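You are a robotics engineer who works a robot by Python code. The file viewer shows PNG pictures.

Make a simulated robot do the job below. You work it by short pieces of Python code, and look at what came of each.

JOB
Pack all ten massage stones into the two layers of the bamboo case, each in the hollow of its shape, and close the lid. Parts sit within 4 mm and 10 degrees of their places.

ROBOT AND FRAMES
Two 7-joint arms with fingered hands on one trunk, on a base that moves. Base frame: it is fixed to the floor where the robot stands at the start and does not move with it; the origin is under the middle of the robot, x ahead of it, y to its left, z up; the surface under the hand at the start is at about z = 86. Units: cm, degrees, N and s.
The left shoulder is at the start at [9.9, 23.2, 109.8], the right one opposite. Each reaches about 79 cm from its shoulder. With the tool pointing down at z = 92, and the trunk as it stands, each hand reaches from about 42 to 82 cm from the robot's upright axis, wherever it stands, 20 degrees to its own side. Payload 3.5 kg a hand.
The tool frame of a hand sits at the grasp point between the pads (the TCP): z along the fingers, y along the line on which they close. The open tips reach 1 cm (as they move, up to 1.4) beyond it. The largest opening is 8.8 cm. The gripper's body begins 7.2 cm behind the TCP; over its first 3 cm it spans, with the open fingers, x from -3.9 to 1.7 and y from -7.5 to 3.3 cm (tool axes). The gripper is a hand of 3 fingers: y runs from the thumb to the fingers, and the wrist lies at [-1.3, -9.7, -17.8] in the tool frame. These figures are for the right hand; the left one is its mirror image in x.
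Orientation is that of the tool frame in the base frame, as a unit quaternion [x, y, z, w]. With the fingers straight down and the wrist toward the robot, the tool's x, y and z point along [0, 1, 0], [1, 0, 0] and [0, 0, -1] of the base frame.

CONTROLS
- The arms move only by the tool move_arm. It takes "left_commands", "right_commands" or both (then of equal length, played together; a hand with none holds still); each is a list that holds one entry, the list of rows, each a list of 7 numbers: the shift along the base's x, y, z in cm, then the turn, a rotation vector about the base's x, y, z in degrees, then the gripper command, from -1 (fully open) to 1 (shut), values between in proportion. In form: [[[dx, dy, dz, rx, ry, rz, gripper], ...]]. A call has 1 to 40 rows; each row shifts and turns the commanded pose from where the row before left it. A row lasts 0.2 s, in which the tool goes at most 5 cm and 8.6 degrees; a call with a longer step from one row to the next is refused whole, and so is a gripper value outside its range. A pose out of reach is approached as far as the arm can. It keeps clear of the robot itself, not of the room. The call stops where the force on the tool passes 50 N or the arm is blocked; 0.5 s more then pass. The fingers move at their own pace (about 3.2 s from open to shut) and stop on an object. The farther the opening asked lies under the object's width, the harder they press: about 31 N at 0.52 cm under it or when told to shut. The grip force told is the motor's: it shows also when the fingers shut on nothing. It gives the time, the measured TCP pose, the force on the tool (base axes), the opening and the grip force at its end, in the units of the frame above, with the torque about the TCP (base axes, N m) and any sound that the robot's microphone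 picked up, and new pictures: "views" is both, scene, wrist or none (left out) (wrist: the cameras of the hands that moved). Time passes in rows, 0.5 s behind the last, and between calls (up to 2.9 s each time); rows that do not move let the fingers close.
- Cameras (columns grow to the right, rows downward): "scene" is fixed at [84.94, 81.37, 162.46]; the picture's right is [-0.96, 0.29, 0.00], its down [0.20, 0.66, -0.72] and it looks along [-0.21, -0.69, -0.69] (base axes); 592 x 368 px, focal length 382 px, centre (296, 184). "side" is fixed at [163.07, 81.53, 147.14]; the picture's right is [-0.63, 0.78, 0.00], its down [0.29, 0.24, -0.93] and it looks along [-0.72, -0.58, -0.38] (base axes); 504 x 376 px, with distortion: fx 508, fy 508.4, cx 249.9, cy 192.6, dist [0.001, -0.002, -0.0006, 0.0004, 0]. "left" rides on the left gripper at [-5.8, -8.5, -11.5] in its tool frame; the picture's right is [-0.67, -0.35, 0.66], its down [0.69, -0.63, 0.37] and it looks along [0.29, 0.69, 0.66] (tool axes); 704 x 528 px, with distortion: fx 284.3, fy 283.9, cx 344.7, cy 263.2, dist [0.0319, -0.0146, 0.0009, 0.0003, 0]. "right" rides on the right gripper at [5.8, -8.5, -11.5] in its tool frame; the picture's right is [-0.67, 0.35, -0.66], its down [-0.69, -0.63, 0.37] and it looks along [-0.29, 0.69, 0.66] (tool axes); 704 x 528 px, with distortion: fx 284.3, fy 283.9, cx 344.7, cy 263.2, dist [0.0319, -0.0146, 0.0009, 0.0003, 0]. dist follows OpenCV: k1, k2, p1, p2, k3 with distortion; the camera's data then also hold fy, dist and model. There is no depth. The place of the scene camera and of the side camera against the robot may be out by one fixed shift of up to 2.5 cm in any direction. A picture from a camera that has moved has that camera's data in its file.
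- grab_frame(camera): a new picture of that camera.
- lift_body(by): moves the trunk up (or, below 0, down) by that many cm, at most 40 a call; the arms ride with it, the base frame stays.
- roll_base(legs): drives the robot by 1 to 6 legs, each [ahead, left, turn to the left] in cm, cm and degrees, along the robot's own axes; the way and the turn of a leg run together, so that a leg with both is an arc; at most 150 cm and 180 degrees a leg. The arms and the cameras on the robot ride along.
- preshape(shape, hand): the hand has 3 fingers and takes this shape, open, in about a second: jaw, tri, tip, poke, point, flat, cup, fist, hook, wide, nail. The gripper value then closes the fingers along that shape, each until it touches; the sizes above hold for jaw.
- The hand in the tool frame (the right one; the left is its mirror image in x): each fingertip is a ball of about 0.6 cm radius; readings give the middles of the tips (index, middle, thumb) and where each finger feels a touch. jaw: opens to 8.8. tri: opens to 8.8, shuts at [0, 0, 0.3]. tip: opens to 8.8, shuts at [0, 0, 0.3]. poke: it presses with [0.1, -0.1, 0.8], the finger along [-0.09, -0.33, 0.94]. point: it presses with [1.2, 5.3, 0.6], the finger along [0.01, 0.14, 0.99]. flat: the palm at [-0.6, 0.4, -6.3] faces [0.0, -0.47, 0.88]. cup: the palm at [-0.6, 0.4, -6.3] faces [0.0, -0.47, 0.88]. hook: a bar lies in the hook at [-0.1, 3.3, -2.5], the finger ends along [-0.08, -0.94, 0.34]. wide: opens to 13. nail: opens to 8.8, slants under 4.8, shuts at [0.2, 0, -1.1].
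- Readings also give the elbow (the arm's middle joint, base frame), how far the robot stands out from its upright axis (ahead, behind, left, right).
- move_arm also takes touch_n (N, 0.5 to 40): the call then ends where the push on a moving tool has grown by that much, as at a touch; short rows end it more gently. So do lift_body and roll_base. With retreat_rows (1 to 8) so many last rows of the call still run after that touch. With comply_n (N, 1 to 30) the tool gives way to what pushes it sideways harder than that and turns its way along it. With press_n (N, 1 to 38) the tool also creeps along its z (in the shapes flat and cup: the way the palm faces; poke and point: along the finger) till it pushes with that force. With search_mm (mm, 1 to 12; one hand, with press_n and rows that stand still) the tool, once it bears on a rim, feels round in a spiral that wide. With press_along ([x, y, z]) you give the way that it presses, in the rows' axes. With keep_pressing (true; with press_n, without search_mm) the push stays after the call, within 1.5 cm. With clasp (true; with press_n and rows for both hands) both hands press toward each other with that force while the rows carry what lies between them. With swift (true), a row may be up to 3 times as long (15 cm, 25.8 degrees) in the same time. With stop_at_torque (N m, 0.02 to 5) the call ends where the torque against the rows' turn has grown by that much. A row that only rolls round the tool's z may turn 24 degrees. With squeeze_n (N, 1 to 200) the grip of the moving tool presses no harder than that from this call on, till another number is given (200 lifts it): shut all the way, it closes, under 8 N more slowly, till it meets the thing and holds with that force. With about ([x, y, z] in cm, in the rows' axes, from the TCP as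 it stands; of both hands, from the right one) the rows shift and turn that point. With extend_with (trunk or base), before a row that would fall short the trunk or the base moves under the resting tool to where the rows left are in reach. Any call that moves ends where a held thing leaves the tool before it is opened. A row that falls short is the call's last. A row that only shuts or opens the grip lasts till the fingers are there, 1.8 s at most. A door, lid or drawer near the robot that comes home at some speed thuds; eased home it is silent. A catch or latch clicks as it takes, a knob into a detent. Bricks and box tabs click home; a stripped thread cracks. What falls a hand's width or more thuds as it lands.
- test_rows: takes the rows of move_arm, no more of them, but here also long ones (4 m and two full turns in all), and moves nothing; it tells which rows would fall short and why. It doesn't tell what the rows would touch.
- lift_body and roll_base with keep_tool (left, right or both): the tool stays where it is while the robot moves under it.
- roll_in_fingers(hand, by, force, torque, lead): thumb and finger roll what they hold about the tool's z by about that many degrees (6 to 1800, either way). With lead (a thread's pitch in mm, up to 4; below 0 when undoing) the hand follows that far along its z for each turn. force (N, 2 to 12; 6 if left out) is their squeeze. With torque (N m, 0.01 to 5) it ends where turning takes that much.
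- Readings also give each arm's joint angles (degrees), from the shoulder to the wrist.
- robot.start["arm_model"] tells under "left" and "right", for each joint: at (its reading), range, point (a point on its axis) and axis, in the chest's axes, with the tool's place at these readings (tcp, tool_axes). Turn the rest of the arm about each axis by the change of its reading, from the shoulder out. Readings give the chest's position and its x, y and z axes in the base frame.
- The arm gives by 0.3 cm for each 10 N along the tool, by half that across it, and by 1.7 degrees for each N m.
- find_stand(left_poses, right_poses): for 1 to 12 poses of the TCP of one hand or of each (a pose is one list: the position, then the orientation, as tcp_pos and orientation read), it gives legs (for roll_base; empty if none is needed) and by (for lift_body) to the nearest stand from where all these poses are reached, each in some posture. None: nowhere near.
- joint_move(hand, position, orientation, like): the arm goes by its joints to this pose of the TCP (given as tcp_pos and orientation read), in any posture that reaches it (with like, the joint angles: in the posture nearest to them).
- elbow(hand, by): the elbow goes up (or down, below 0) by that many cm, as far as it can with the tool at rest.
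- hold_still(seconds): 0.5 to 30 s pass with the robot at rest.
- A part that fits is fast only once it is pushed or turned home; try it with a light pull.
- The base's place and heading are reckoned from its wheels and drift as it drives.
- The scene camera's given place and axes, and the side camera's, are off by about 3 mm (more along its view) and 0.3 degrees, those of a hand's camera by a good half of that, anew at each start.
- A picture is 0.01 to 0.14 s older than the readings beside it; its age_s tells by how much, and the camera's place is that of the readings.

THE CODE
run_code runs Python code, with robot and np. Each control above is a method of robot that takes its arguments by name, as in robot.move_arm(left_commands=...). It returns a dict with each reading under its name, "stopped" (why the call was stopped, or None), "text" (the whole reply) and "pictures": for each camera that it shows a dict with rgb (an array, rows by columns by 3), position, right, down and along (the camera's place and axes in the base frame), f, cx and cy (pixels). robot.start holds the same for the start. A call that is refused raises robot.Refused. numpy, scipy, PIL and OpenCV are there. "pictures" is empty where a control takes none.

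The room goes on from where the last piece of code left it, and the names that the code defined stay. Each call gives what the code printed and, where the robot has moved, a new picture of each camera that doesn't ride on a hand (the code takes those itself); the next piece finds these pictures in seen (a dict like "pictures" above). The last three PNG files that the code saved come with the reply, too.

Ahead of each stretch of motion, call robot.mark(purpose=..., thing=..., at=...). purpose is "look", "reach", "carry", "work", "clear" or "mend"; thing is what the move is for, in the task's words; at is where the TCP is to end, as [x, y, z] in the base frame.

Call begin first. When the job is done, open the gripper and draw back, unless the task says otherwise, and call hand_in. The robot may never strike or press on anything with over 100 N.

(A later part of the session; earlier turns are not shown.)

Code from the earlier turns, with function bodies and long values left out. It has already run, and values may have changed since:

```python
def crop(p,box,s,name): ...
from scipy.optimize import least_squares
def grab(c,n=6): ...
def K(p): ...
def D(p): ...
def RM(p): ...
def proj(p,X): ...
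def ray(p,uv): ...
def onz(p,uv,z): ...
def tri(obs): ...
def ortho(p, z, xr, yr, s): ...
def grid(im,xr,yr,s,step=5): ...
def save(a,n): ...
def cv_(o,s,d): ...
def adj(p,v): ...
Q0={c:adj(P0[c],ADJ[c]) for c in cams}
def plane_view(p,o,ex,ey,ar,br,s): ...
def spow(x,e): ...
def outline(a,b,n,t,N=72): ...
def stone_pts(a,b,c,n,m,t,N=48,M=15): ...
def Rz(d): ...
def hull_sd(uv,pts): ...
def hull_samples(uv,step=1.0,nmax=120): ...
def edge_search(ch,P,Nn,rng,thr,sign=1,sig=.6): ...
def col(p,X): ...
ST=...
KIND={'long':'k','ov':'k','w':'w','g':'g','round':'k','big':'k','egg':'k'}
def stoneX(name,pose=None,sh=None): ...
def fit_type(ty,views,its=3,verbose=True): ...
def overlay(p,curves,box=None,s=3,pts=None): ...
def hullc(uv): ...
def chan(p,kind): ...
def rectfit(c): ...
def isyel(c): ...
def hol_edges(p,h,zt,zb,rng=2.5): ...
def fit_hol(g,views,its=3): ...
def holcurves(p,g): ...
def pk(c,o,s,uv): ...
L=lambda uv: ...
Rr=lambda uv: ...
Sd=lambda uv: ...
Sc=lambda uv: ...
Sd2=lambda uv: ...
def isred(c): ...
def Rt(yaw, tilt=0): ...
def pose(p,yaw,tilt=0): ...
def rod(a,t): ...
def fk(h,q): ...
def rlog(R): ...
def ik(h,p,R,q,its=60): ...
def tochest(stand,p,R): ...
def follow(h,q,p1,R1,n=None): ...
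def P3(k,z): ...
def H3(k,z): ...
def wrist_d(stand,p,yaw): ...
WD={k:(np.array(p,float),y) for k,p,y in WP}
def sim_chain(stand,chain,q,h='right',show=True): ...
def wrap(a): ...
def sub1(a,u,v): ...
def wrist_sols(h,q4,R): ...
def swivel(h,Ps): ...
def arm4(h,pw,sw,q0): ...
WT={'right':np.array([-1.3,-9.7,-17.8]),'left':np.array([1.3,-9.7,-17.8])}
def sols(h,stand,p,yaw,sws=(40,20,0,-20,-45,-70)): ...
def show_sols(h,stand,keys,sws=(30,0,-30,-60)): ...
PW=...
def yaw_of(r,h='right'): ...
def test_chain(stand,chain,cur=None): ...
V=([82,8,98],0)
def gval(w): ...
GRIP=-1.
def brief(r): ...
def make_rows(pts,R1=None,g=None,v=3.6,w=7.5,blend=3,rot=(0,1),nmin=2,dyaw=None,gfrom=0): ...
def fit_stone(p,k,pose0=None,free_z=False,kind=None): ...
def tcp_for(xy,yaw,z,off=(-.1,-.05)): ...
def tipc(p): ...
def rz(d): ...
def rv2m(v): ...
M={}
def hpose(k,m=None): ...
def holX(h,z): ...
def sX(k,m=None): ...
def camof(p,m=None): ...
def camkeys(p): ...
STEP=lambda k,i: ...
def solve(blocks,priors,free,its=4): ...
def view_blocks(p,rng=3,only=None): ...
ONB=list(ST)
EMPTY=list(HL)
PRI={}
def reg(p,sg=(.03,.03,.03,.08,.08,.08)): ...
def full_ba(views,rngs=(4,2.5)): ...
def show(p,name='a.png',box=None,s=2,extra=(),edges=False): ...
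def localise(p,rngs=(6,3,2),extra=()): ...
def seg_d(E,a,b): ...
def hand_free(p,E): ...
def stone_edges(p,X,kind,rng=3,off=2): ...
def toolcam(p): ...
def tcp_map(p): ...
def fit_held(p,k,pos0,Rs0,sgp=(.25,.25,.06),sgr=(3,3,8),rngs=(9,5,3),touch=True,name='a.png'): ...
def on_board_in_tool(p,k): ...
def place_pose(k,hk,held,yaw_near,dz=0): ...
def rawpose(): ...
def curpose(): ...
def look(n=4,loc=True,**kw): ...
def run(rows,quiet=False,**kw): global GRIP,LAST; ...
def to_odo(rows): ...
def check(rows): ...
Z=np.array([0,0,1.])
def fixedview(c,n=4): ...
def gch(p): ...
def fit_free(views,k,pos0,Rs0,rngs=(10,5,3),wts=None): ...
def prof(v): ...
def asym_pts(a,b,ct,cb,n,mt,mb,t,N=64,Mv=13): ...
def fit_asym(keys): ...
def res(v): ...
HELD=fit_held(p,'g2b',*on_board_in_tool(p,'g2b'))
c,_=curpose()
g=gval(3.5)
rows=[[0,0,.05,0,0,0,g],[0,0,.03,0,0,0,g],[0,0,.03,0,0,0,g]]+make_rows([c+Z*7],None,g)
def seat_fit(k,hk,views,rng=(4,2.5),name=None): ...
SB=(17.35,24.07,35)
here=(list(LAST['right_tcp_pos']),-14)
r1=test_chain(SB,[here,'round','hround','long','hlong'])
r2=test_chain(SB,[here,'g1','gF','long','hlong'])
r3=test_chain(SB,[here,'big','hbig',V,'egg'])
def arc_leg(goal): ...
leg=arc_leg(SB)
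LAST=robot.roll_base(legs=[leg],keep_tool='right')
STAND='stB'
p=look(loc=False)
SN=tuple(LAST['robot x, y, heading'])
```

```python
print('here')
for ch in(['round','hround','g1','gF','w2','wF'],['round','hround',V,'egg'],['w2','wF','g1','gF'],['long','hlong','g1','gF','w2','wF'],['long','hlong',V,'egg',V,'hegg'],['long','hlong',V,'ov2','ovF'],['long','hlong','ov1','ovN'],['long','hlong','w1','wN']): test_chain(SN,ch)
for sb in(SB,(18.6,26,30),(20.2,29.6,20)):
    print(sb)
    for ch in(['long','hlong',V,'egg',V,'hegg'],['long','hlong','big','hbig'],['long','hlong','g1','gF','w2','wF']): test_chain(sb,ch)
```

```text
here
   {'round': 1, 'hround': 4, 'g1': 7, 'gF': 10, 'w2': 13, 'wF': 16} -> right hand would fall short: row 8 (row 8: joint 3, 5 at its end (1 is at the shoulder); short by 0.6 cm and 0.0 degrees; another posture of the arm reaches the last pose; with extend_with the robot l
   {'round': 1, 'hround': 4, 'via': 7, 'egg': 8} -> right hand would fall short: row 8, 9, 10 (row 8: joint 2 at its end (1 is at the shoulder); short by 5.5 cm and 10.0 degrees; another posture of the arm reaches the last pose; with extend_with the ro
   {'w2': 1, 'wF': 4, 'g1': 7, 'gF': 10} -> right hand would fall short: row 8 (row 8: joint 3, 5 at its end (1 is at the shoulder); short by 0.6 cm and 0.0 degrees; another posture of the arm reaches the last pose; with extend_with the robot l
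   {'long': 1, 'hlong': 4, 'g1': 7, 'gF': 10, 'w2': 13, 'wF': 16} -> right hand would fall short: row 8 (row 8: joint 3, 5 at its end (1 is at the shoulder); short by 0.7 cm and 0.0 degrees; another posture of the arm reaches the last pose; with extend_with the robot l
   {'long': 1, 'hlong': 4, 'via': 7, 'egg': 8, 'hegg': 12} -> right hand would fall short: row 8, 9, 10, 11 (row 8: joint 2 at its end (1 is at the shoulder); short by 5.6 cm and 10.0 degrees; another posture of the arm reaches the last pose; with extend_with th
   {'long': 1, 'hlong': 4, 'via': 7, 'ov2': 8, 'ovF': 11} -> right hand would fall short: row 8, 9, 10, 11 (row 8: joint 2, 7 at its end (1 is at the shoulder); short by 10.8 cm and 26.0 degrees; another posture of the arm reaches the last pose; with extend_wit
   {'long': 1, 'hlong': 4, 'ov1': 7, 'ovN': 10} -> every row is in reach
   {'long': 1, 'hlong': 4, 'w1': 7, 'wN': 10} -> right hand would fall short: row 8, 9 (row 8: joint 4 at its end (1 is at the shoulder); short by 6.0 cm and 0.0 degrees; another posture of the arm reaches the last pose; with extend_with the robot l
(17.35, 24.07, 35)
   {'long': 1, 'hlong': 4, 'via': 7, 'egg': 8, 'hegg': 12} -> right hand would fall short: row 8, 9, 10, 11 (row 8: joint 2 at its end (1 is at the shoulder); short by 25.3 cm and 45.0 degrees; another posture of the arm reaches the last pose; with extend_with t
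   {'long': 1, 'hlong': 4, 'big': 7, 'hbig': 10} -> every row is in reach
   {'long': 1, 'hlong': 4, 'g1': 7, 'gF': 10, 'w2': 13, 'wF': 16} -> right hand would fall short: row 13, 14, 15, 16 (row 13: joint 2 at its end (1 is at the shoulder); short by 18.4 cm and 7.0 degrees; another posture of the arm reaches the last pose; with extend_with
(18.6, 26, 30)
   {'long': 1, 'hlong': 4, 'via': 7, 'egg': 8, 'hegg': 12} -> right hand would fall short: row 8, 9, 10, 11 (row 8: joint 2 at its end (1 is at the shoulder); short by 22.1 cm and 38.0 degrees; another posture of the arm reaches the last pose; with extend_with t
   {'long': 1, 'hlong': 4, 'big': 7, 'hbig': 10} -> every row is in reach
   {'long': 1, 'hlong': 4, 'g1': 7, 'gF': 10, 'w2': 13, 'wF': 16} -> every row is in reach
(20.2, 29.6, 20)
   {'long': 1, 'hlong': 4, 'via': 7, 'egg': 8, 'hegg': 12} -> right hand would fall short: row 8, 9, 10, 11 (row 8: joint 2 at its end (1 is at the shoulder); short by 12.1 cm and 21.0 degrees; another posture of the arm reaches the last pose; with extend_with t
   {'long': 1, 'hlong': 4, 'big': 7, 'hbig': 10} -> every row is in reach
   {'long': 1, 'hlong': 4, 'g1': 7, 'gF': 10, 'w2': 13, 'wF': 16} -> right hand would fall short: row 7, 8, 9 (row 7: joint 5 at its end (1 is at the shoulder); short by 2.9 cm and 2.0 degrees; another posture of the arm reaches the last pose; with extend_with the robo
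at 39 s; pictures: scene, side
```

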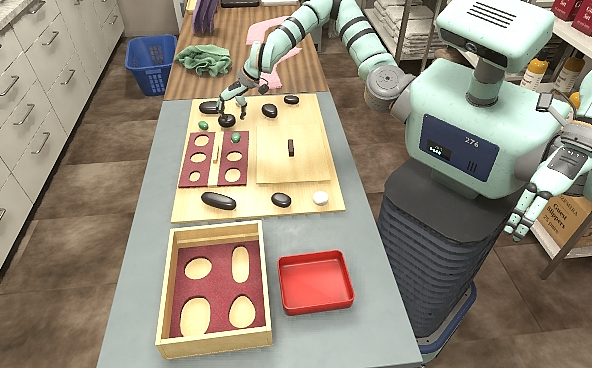

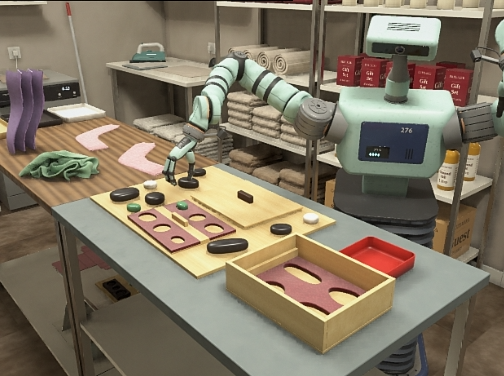

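```python
NAME=dict(round="round black massage stone",long="long black massage stone",big="large black massage stone",egg="egg-shaped black massage stone",ov1="small oval black massage stone",ov2="second small oval black massage stone",w1="second white massage stone",w2="white massage stone",g1="second small green massage stone")
def grasp_z(k): return M['zb'][0]+M['sh_'+ST[k][3]][2]+.24
def approach(k,yaw,opening,via=(),hover=3.6,off=(-.15,-.03),**kw):
    tp=tcp_for(M['s_'+k],yaw,grasp_z(k),off)
    rows=make_rows(list(via)+[tp+Z*hover],Rt(yaw),gval(opening) if opening else None,**kw); check(rows)
    robot.mark(purpose="reach",thing=NAME[k],at=list(map(float,tp)))
    run(rows); assert LAST['stopped'] is None
    PRI['s_'+k]=(M['s_'+k].copy(),(.06,.06,1.5))
    p=look(extra=['s_'+k]); show(p,'a.png',edges=True); return p
approach('round',0,7.4,via=[[74.7,-24,95.5]],nmin=7)
```

```text
t 41.3 stop None | tcp [74.2, -25.86, 92.37] yaw -1.1 F [-0.2, 0.7, -0.5] T [0.0, -0.04, 0.01] w 7.46 gf 0.0
   tips [[0.5, 4.27, 0.4], [-0.91, 4.14, 0.34], [0.06, -4.39, 0.1]] q [87.8, 136.5, -102.3, 102.0, 111.9, -37.8, 20.6] elbow [36.83, -26.52, 119.27]
    {"right joints allow a turn about the tool's z of": [100.0, -70.0]}
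loc v18 [ 0.19  0.06 -0.09  0.15  0.05  0.04] +- [0.01 0.01 0.01 0.04 0.06 0.04] n 8 med 0.41 {'s_round': array([ 74.92, -25.5 ,   1.64])}
   tcp by sight [ 74.97 -25.17  92.4 ] rot [-0.1 -0.2 -0.1]
at 41 s; pictures: scene, side, a.png
```

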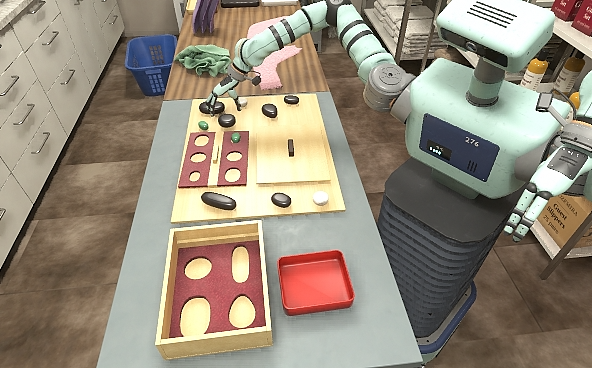

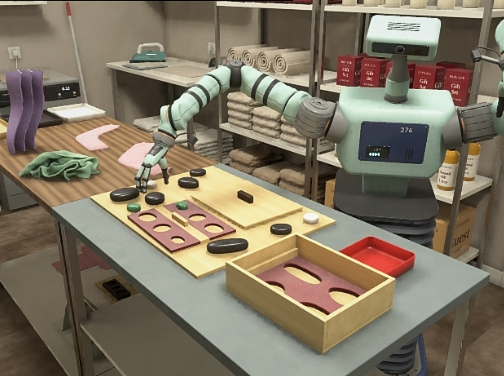

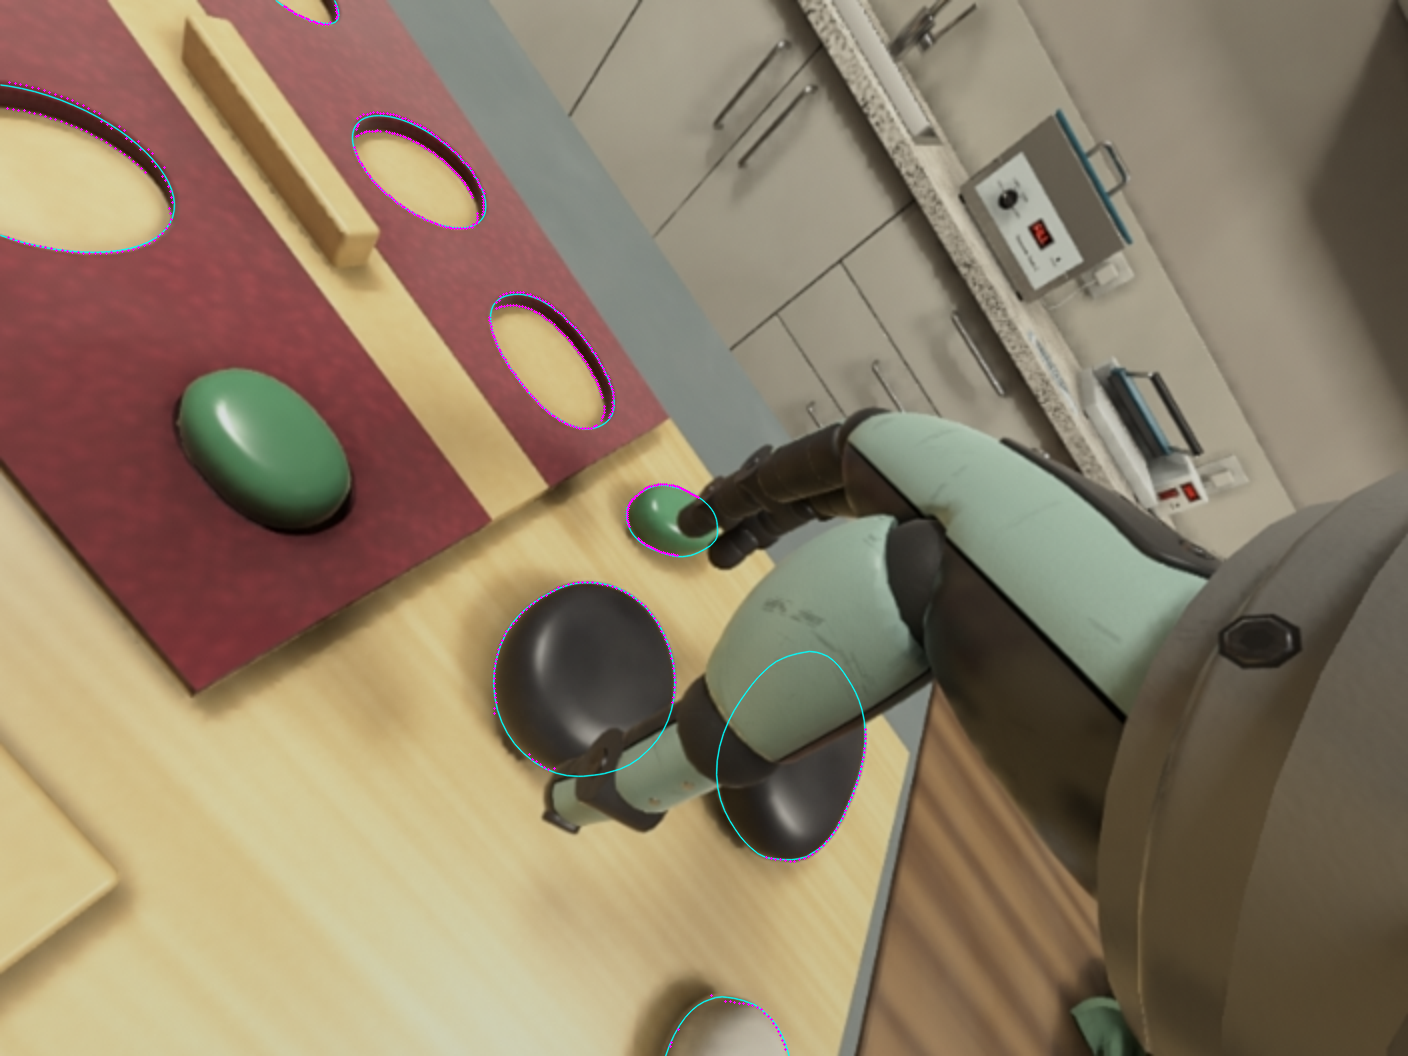

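```python
def grasp(k,yaw,sq,off=(-.15,-.03),dz=0):
    global HELD
    tp=tcp_for(M['s_'+k],yaw,grasp_z(k)+dz,off)
    rows=make_rows([tp],Rt(yaw),v=2,rot=(0,.6))+[[0,0,0,0,0,0,1]]; check(rows)
    run(rows,squeeze_n=sq); assert LAST['stopped'] is None
    ONB.remove(k); p=look(); HELD=fit_held(p,k,*on_board_in_tool(p,k),sgr=(1,1,6),name='a.png'); return p
def lift_check(k,dz=.8):
    global HELD
    c,_=curpose(); run(make_rows([c+Z*dz],None,v=1.5)+[[0,0,0,0,0,0,GRIP]]*2); assert LAST['stopped'] is None
    p=look(); H=fit_held(p,k,*HELD,sgp=(.05,.05,.1),sgr=(3,3,1.5),rngs=(6,3),name='b.png')
    save(np.hstack([overlay(x,[],(240,230,410,410),4) for x in(PW[-2],p)]),'c.png'); return H
grasp('round',0,8)
robot.mark(purpose="carry",thing=NAME['round'],at=list(map(float,place_pose('round','round',HELD,62)[0])))
H2=lift_check('round')
```

```text
t 44.7 stop None | tcp [74.22, -26.09, 88.56] yaw -1.1 F [0.0, 0.5, 0.7] T [-0.03, 0.06, 0.01] w 5.03 gf 8.7
   tips [[0.5, 2.95, 0.29], [-0.83, 3.16, 0.31], [0.02, -3.36, 0.2]] q [86.7, 133.3, -108.3, 101.1, 109.2, -29.9, 19.3] elbow [38.5, -26.26, 118.91]
    {'right_touch': [[0.41, 2.7, 0.28], [-0.89, 2.85, 0.27], [0.02, -2.88, 0.22]], "right joints allow a turn about the tool's z of": [0.0, 0.0]}
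loc v19 [ 0.17  0.03 -0.01  0.13  0.07  0.01] +- [0.01 0.01 0.01 0.05 0.06 0.05] n 5 med 0.42 {}
   tcp by sight [ 74.98 -25.31  88.61] rot [-0.1  0.5  0.1]
held round pos [-0.23 -0.01  0.14] change [-0.04  0.04  0.01  0.41 -0.06 -0.26] +- [0.01 0.03 0.04 0.9  0.94 4.66] n 56 med 0.11 euler in level tool [ 2.  -0.1 -0.2]
t 45.6 stop None | tcp [74.28, -26.15, 89.48] yaw -1.1 F [0.8, 0.5, -1.3] T [-0.01, 0.01, 0.02] w 5.0 gf 8.1
   tips [[0.5, 2.95, 0.29], [-0.83, 3.16, 0.31], [0.02, -3.36, 0.2]] q [86.8, 134.1, -106.7, 101.2, 110.3, -31.8, 19.2] elbow [38.35, -26.5, 119.3]
    {'right_mean force': [-0.29, -0.26, -1.04], 'right_touch': [[0.33, 2.7, 0.31], [-0.85, 2.75, 0.3], [-0.01, -2.8, 0.19]], "right joints allow a turn about the tool's z of": [0.0, -60.0]}
loc v20 [ 0.13  0.03 -0.    0.12  0.08 -0.03] +- [0.01 0.01 0.01 0.05 0.06 0.05] n 5 med 0.4 {}
   tcp by sight [ 75.   -25.3   89.49] rot [-0.1  0.4  0.1]
held round pos [-0.25 -0.01  0.15] change [-0.02  0.    0.01  1.33  0.12 -0.1 ] +- [0.01 0.03 0.05 1.92 2.15 1.47] n 53 med 0.11 euler in level tool [ 2.1  1.3 -0. ]
at 46 s; pictures: scene, side, a.png, b.png, c.png
```

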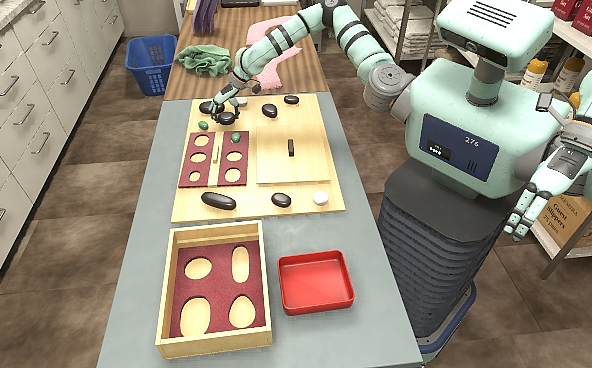

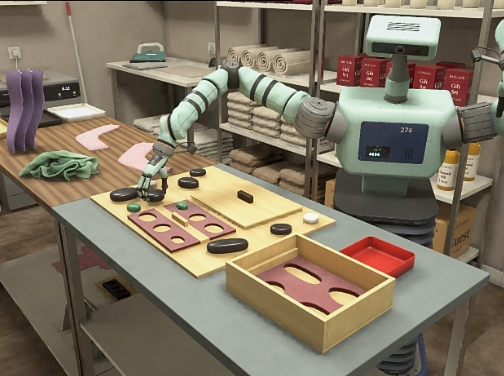

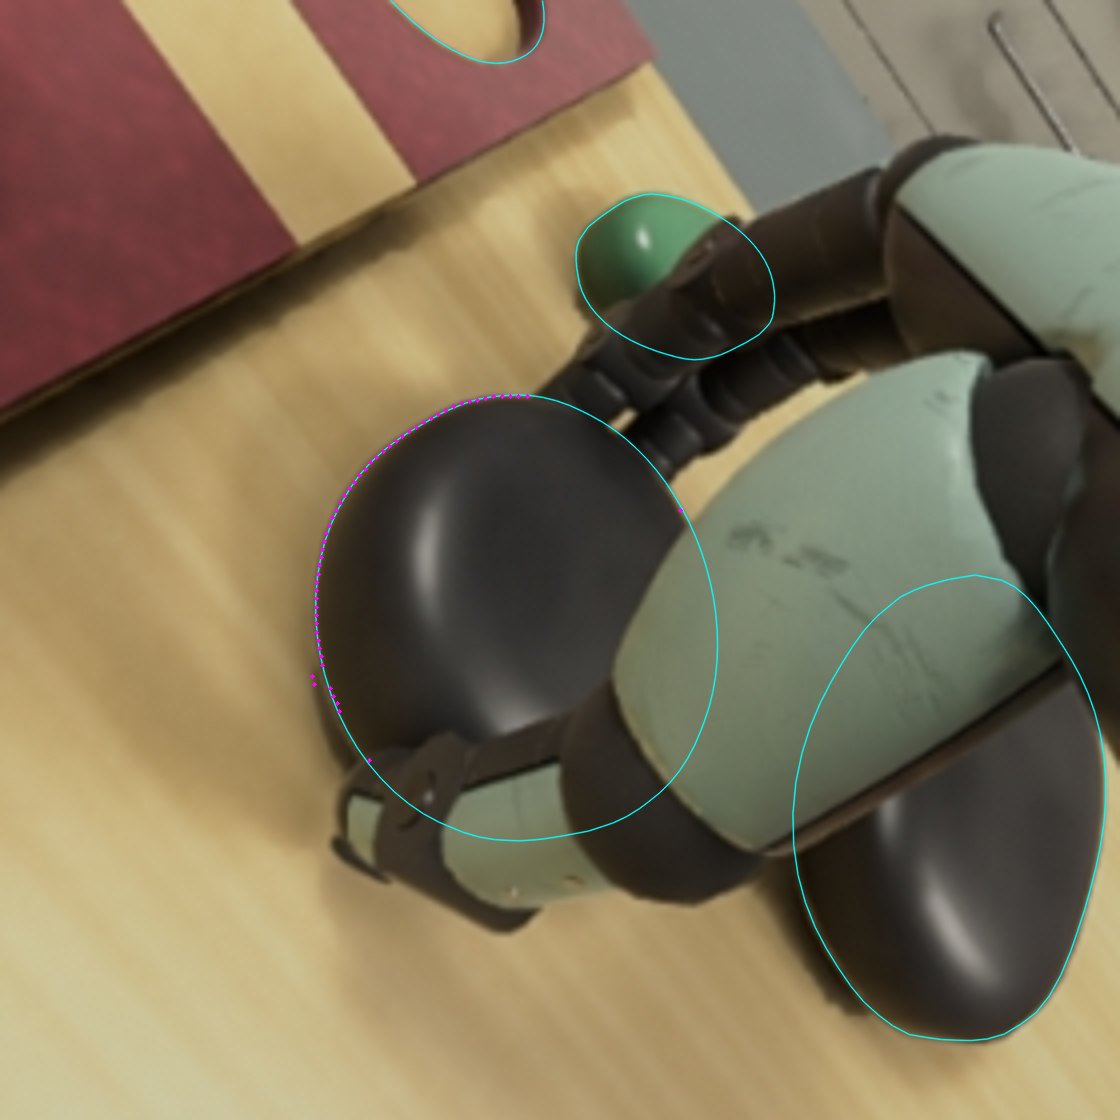

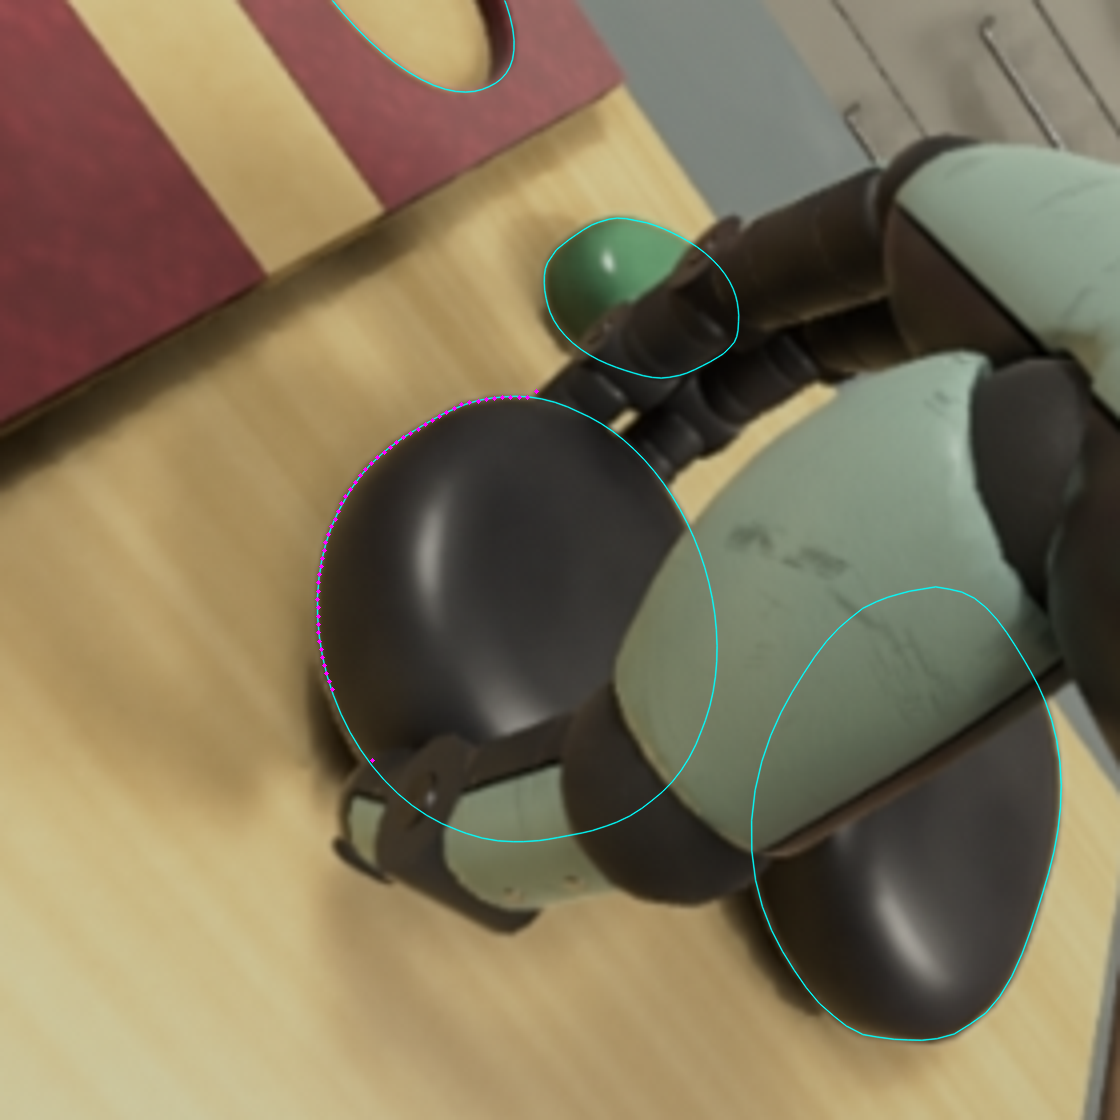

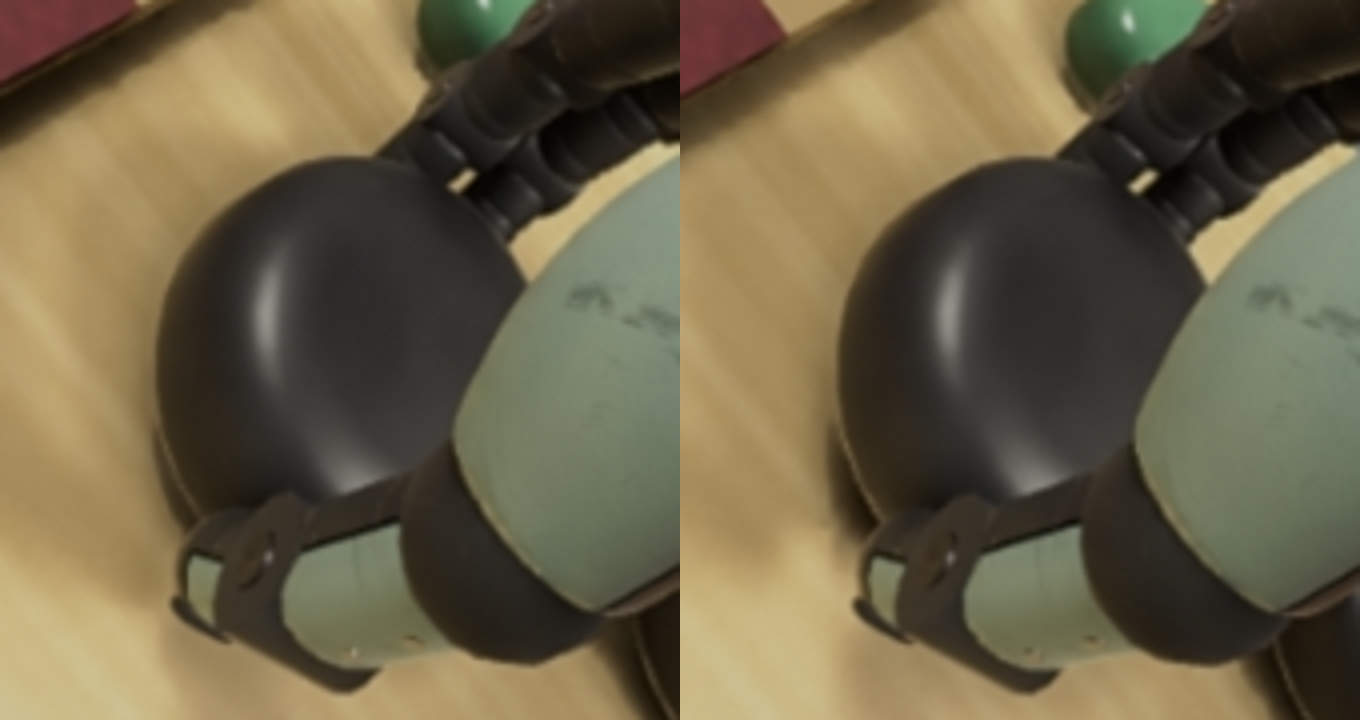

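```python
HELD=H2
def sim_rows(rows):
    q=np.radians(LAST['right_joint angles']); p,R,Ps,_=fk('right',q); sw=swivel('right',Ps); cR=np.array(LAST['chest axes']).T; out=[]
    for r in to_odo(rows):
        p=p+cR.T@r[:3]; R=rv2m(cR.T@r[3:6])@R
        q4,e=arm4('right',p+R@WT['right'],sw,q[:4]); ws=wrist_sols('right',q4,R)
        q=np.r_[q4,ws[1] if ws else q[4:]]; out.append(np.degrees(q))
    out=np.array(out); print('swivel',round(np.degrees(sw)),'min',out.min(0).round(),'max',out.max(0).round(),'maxstep',np.abs(np.diff(out,axis=0)).max(0).round())
    return out
tp,yaw=place_pose('round','round',HELD,62); c,_=curpose()
rows=make_rows([[c[0],c[1],93.8],[87.5,15,97],[tp[0],tp[1],97],[tp[0],tp[1],94.5]],Rt(yaw),v=3.4,blend=[2.5,5,2],rot=(.2,.95)); print(len(rows)); sim_rows(rows); check(rows)
run(rows); assert LAST['stopped'] is None
def case_look(rngs=(8,4,2)):
    PRI['case']=(M['case'].copy(),(.15,.15,.15,.05,.005)); PRI[STAND]=(M[STAND].copy(),(.1,.1,.15))
    return look(rngs=rngs,extra=['case',STAND])
p=case_look(); show(p,'a.png',edges=True)
H2=fit_held(p,'round',*HELD,sgp=(.05,.05,.05),sgr=(2,2,2),rngs=(4,2),name='b.png')
```

```text
21
swivel 32 min [ -72.  120. -104.   11. -115.  -76.  -32.] max [ 85. 185.  71. 109. 159. -33.  46.] maxstep [ 26.  20.  72.  27. 274.  14.  13.]
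t 50.6 stop None | tcp [91.09, 27.89, 94.45] yaw 61.4 F [-0.7, -0.8, -1.8] T [0.04, 0.03, 0.01] w 5.15 gf 8.1
   tips [[0.41, 3.01, 0.41], [-0.83, 3.16, 0.31], [0.03, -3.3, 0.29]] q [94.5, 54.4, -69.7, 50.9, 122.4, -67.8, -2.6] elbow [64.26, 0.78, 111.02]
    {'right_touch': [[0.43, 2.7, 0.42], [-0.9, 2.82, 0.31], [-0.06, -2.92, 0.29]], "right joints allow a turn about the tool's z of": [110.0, -20.0]}
loc v21 [ 0.03  0.03 -0.01  0.09  0.06  0.02] +- [0.06 0.06 0.04 0.08 0.09 0.1 ] n 4 med 0.57 {'case': array([87.3 , 34.99, -9.79, 88.02,  0.93]), 'stB': array([0.21, 0.78, 0.92])}
   tcp by sight [90.97 28.67 94.64] rot [62.3 -0.3 -0.2]
held round pos [-0.27 -0.05  0.19] change [-0.02 -0.04  0.04 -0.32 -0.24 -0.13] +- [0.01 0.02 0.03 1.16 1.58 1.94] n 56 med 0.17 euler in level tool [ 2.2  1.  -0.3]
at 51 s; pictures: scene, side, a.png, b.png
```

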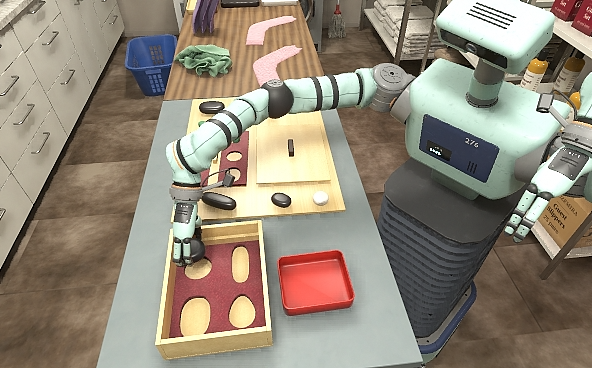

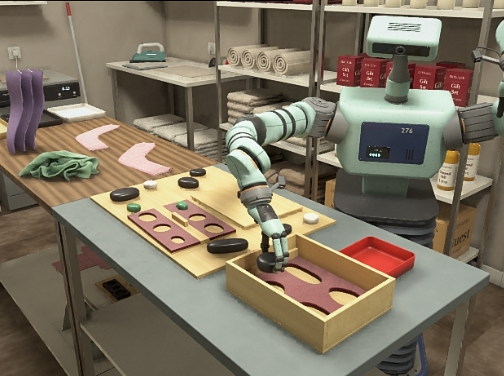

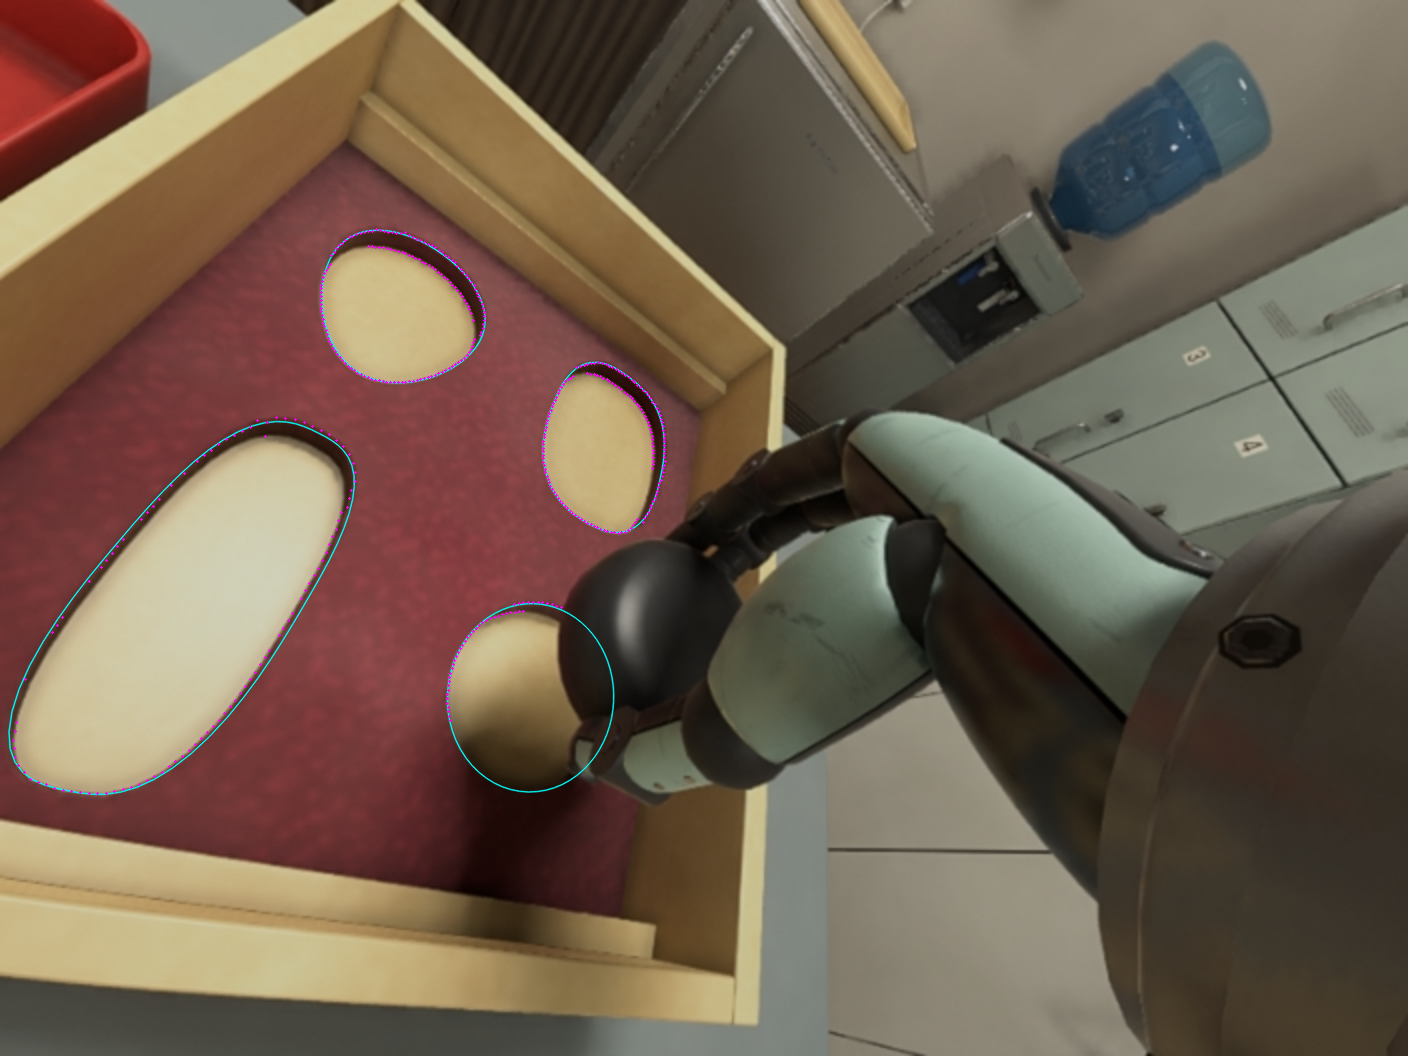

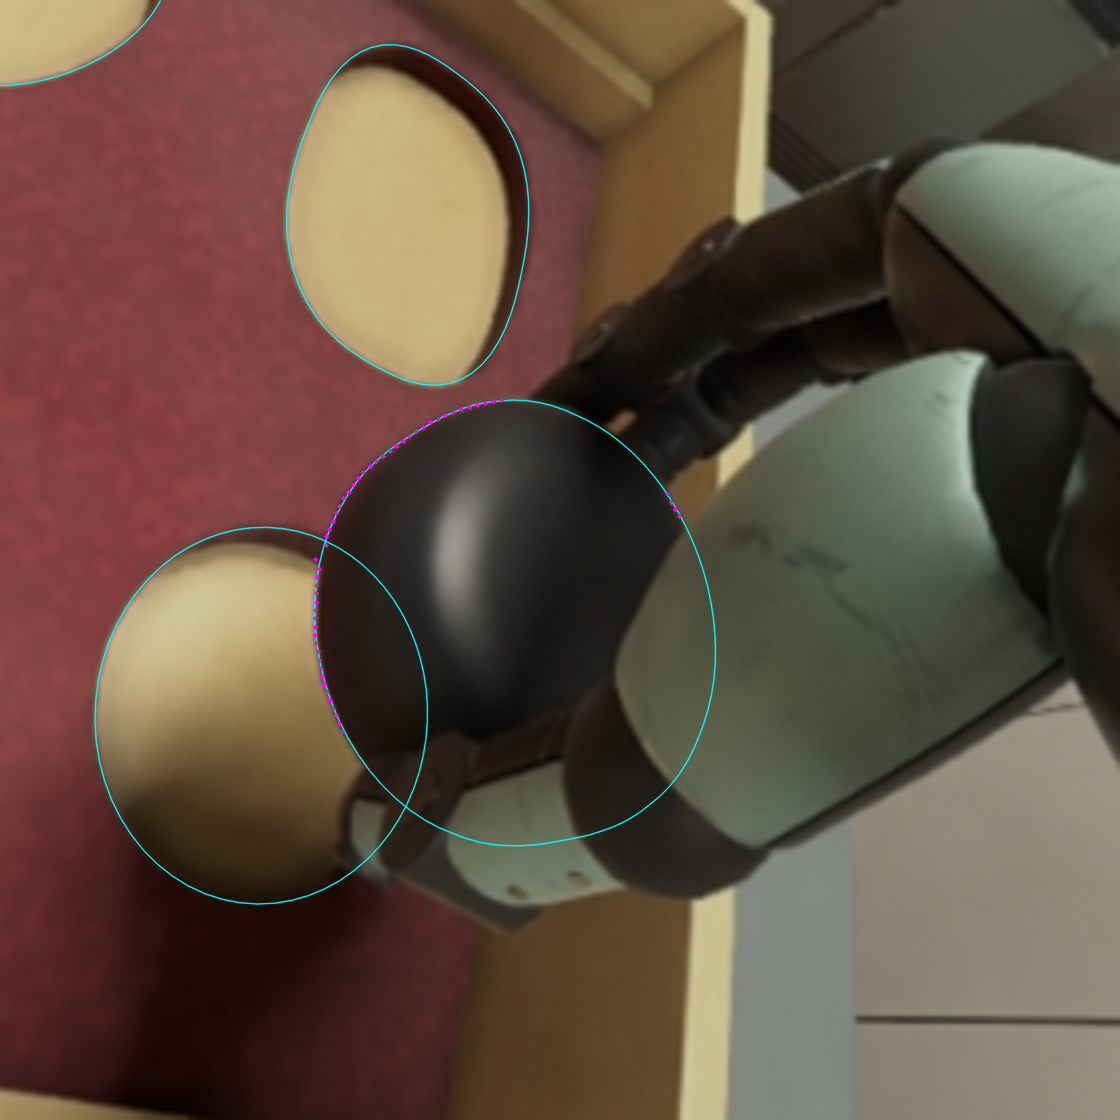

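```python
def refine_case(views):
    for ty in('long','egg','round','big'): PRI['hs_'+ty]=(M['hs_'+ty].copy(),(.03,.03,.05,.01))
    PRI['lay_case']=(M['lay_case'].copy(),(.03,.03)); PRI['case']=(M['case'].copy(),(.1,.1,.15,.05,.03)); PRI['he']=(M['he'].copy(),(.05,)*6)
    for rng in(3,2):
        B=sum([view_blocks(v,rng) for v in views],[]); fr=['case','lay_case']+['hs_'+t for t in('long','egg','round','big')]+[v['id'] for v in views]
        sd,med=solve(B,PRI,fr,3)
    print({k:M[k].round(2) for k in fr},med)
refine_case([p])
HELD=H2
def set_in(k,hk,yaw0,sq_name='b.png'):
    h,zt,zf=hpose(hk); tp,yaw=place_pose(k,hk,HELD,yaw0); ztouch=max(tp[2],zt+.87)
    rows=make_rows([[tp[0],tp[1],ztouch+.3]],Rt(yaw),v=1.2)+[[0,0,-.14,0,0,0,GRIP]]*4
    run(rows,touch_n=2.5)
    EMPTY.remove(hk); p=look(); t,R=tcp_map(p); d=t+R@HELD[0]-[h[0],h[1],zf+M['sh_'+ST[k][3]][2]]
    print('stone minus seat',d.round(2),'tcp over felt',round(t[2]-zt,2)); show(p,sq_name,(200,170,480,450),3); return d
tp,yaw=place_pose('round','round',HELD,62)
rows=make_rows([tp+Z*1.4],Rt(yaw),v=2); check(rows); run(rows); assert LAST['stopped'] is None
p=look(); show(p,'a.png',edges=True); print('err',tcp_map(p)[0]-tp)
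assert np.abs(LAST['right_force'][:2]).max()<2.5
d=set_in('round','round',62)
```

```text
{'case': array([87.28, 34.96, -9.83, 88.01,  0.93]), 'lay_case': array([4.74, 5.85]), 'hs_long': array([5.15, 1.95, 2.77, 0.  ]), 'hs_egg': array([3.77, 2.65, 2.01, 0.2 ]), 'hs_round': array([3.08, 3.04, 1.97, 0.  ]), 'hs_big': array([4.58, 3.05, 2.48, 0.  ]), 'v21': array([0.01, 0.01, 0.  , 0.  , 0.05, 0.02])} 0.25962423178904714
t 51.9 stop None | tcp [90.79, 27.47, 89.82] yaw 60.8 F [0.2, 0.4, -1.3] T [-0.01, -0.01, 0.03] w 5.15 gf 8.4
   tips [[0.41, 3.01, 0.41], [-0.83, 3.16, 0.31], [-0.14, -3.25, 0.29]] q [90.5, 54.0, -71.6, 52.3, 121.2, -61.5, -4.7] elbow [64.26, 0.2, 109.05]
    {'right_touch': [[0.35, 2.66, 0.43], [-0.9, 2.77, 0.34], [-0.13, -2.95, 0.33]], "right joints allow a turn about the tool's z of": [110.0, -20.0]}
loc v22 [ 0.07 -0.04  0.1  -0.    0.1  -0.12] +- [0.01 0.01 0.02 0.07 0.07 0.04] n 3 med 0.31 {}
   tcp by sight [90.72 28.42 89.96] rot [61.8 -0.1  0.4]
err [-0.01 -0.13  1.35]
t 54.0 stop stopped in row 7 (right hand): the force on the tool changed by as much as was asked; the commanded pose now lies on the row's line, as far along as the tool got | tcp [90.85, 27.72, 88.69] yaw 60.9 F [0.0, 0.7, -1.4] T [0.05, 0.04, 0.01] w 5.16 gf 8.4
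   tips [[0.41, 3.01, 0.41], [-0.83, 3.16, 0.31], [-0.14, -3.25, 0.29]] q [89.5, 53.3, -71.6, 52.2, 119.9, -60.0, -5.1] elbow [64.2, 0.56, 107.94]
    {'right_touch': [[0.46, 2.79, 0.47], [-0.84, 2.77, 0.38], [-0.09, -2.89, 0.3]], "right joints allow a turn about the tool's z of": [110.0, -20.0], 'stopped in row 7 (right hand)': "the force on the tool changed by as much as was asked; the commanded pose now lies on the row's line, as far along as the tool got"}
loc v23 [ 0.13 -0.16  0.16  0.04  0.09 -0.13] +- [0.01 0.01 0.02 0.07 0.07 0.04] n 3 med 0.35 {}
   tcp by sight [90.7  28.66 88.9 ] rot [61.8 -0.2 -0.1]
stone minus seat [-0.03  0.1   0.3 ] tcp over felt 0.89
at 54 s; pictures: scene, side, a.png, b.png
```

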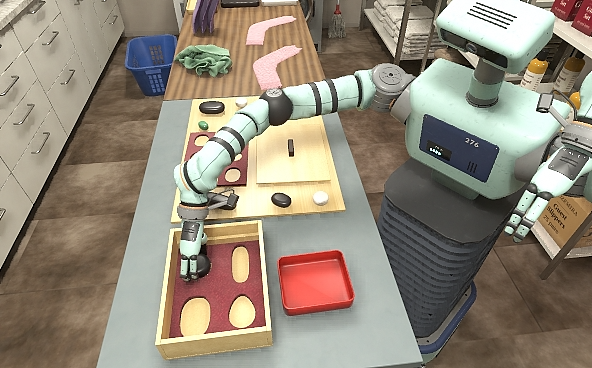

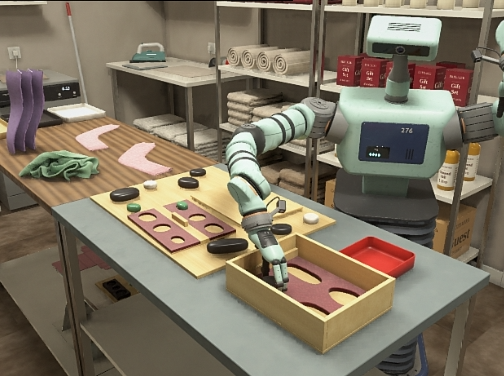

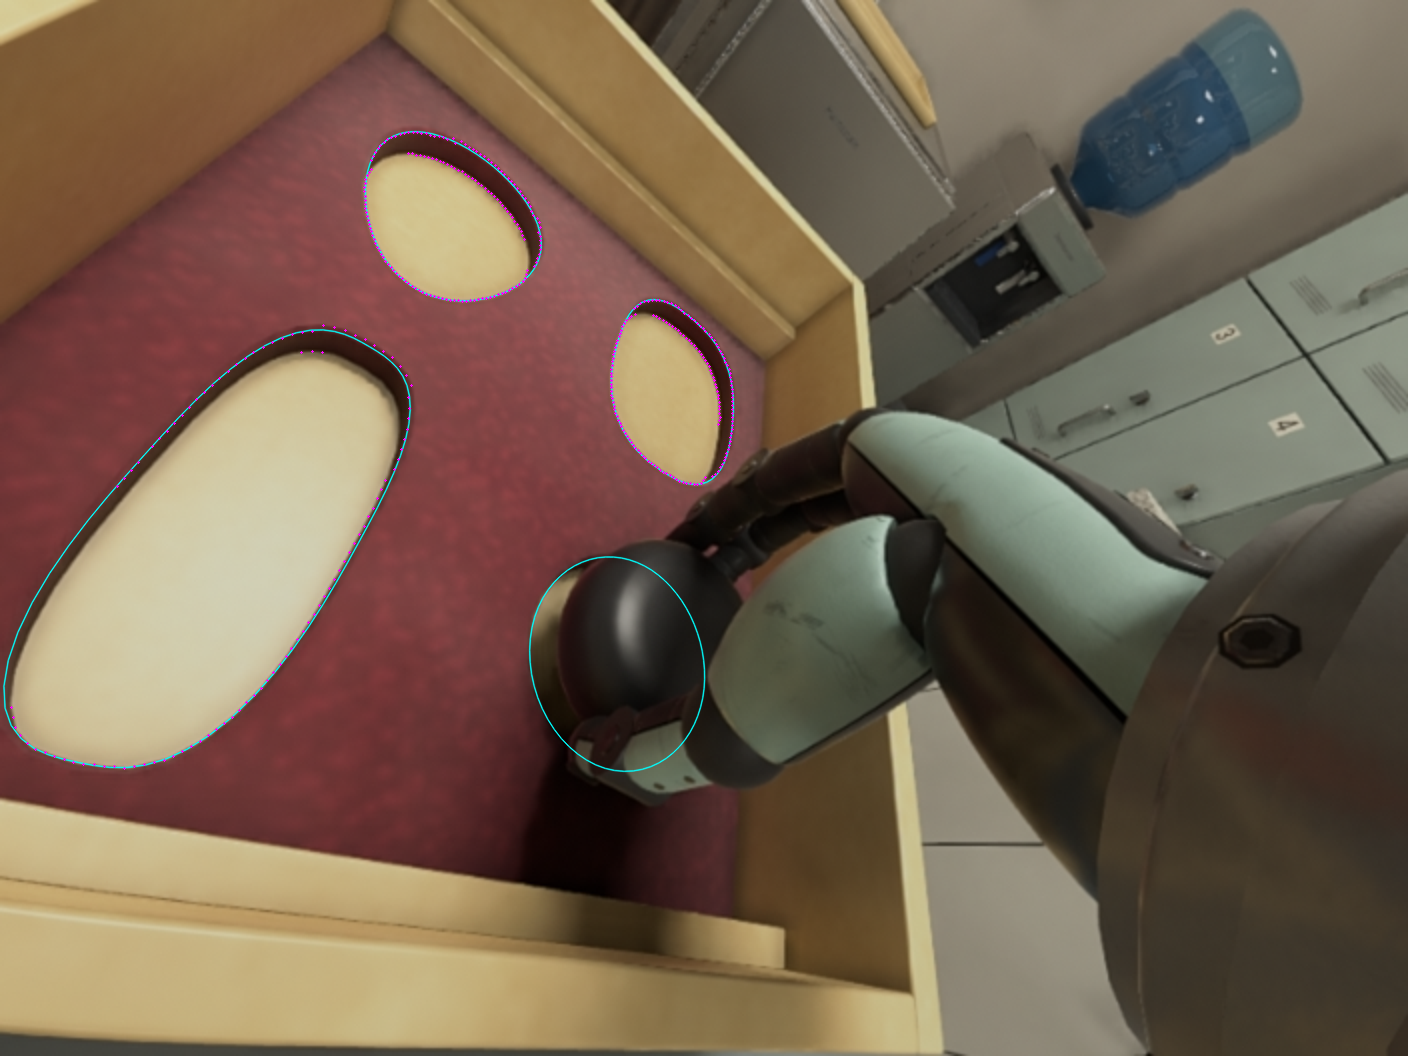

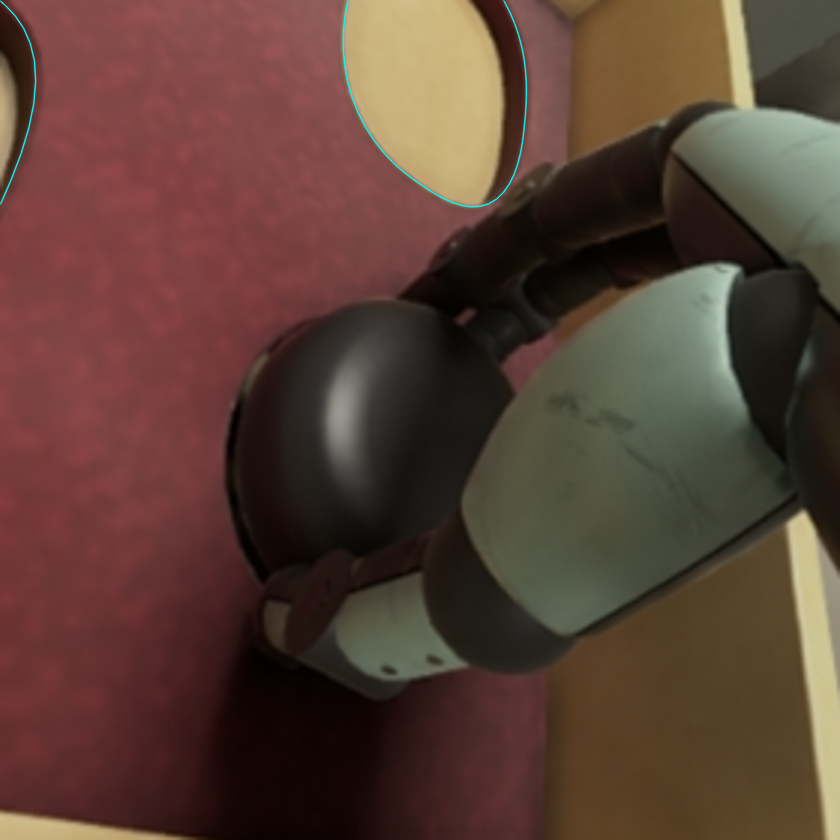

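```python
def release(k,opening,ztop,shift=(0,0,0)):
    c,_=curpose(); g=gval(opening); top=np.array([c[0],c[1],ztop])+shift
    robot.mark(purpose="clear",thing=NAME[k],at=list(map(float,top)))
    rows=[[0,0,.05,0,0,0,g],[0,0,.03,0,0,0,g],[0,0,.03,0,0,0,g]]+make_rows([top],None,g)
    run(rows); assert LAST['stopped'] is None
    return look()
p=release('round',6.5,95.5)
seat_fit('round','round',[camof(p)],name='a.png')
for ch in(['long','hlong','ov1','ovN','g1','gF'],['long','hlong','w2','wF','ov2','ovF'],['long','hlong',V,'egg',V,'hegg'],[V,'g1','gF','w2','wF','ov2','ovF']): test_chain(SN,ch)
```

```text
t 56.8 stop None | tcp [90.85, 27.64, 95.42] yaw 60.9 F [0.0, -0.4, -0.5] T [0.02, 0.03, 0.02] w 6.64 gf 0.1
   tips [[0.52, 3.83, 0.45], [-0.92, 3.83, 0.35], [-0.08, -3.97, 0.3]] q [95.4, 55.0, -69.9, 51.9, 122.4, -68.6, -0.8] elbow [64.34, 0.66, 111.56]
    {"right joints allow a turn about the tool's z of": [110.0, -20.0]}
loc v24 [ 0.06 -0.19  0.04 -0.05  0.02 -0.07] +- [0.01 0.01 0.02 0.09 0.09 0.04] n 3 med 0.24 {}
   tcp by sight [90.67 28.6  95.57] rot [61.8 -0.1 -0.2]
seat round off (x,y,yaw,z) [-0.42 -0.19  4.04  0.64] [134] med 0.56
   {'long': 1, 'hlong': 4, 'ov1': 7, 'ovN': 10, 'g1': 13, 'gF': 16} -> every row is in reach
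   {'long': 1, 'hlong': 4, 'w2': 7, 'wF': 10, 'ov2': 13, 'ovF': 16} -> every row is in reach
   {'long': 1, 'hlong': 4, 'via': 7, 'egg': 8, 'hegg': 12} -> every row is in reach
   {'via': 1, 'g1': 2, 'gF': 5, 'w2': 8, 'wF': 11, 'ov2': 14, 'ovF': 17} -> right hand would fall short: row 14, 15, 16, 17 (row 14: joint 2 at its end (1 is at the shoulder); short by 9.1 cm and 24.0 degrees; another posture of the arm reaches the last pose; with extend_with
at 57 s; pictures: scene, side, a.png
```

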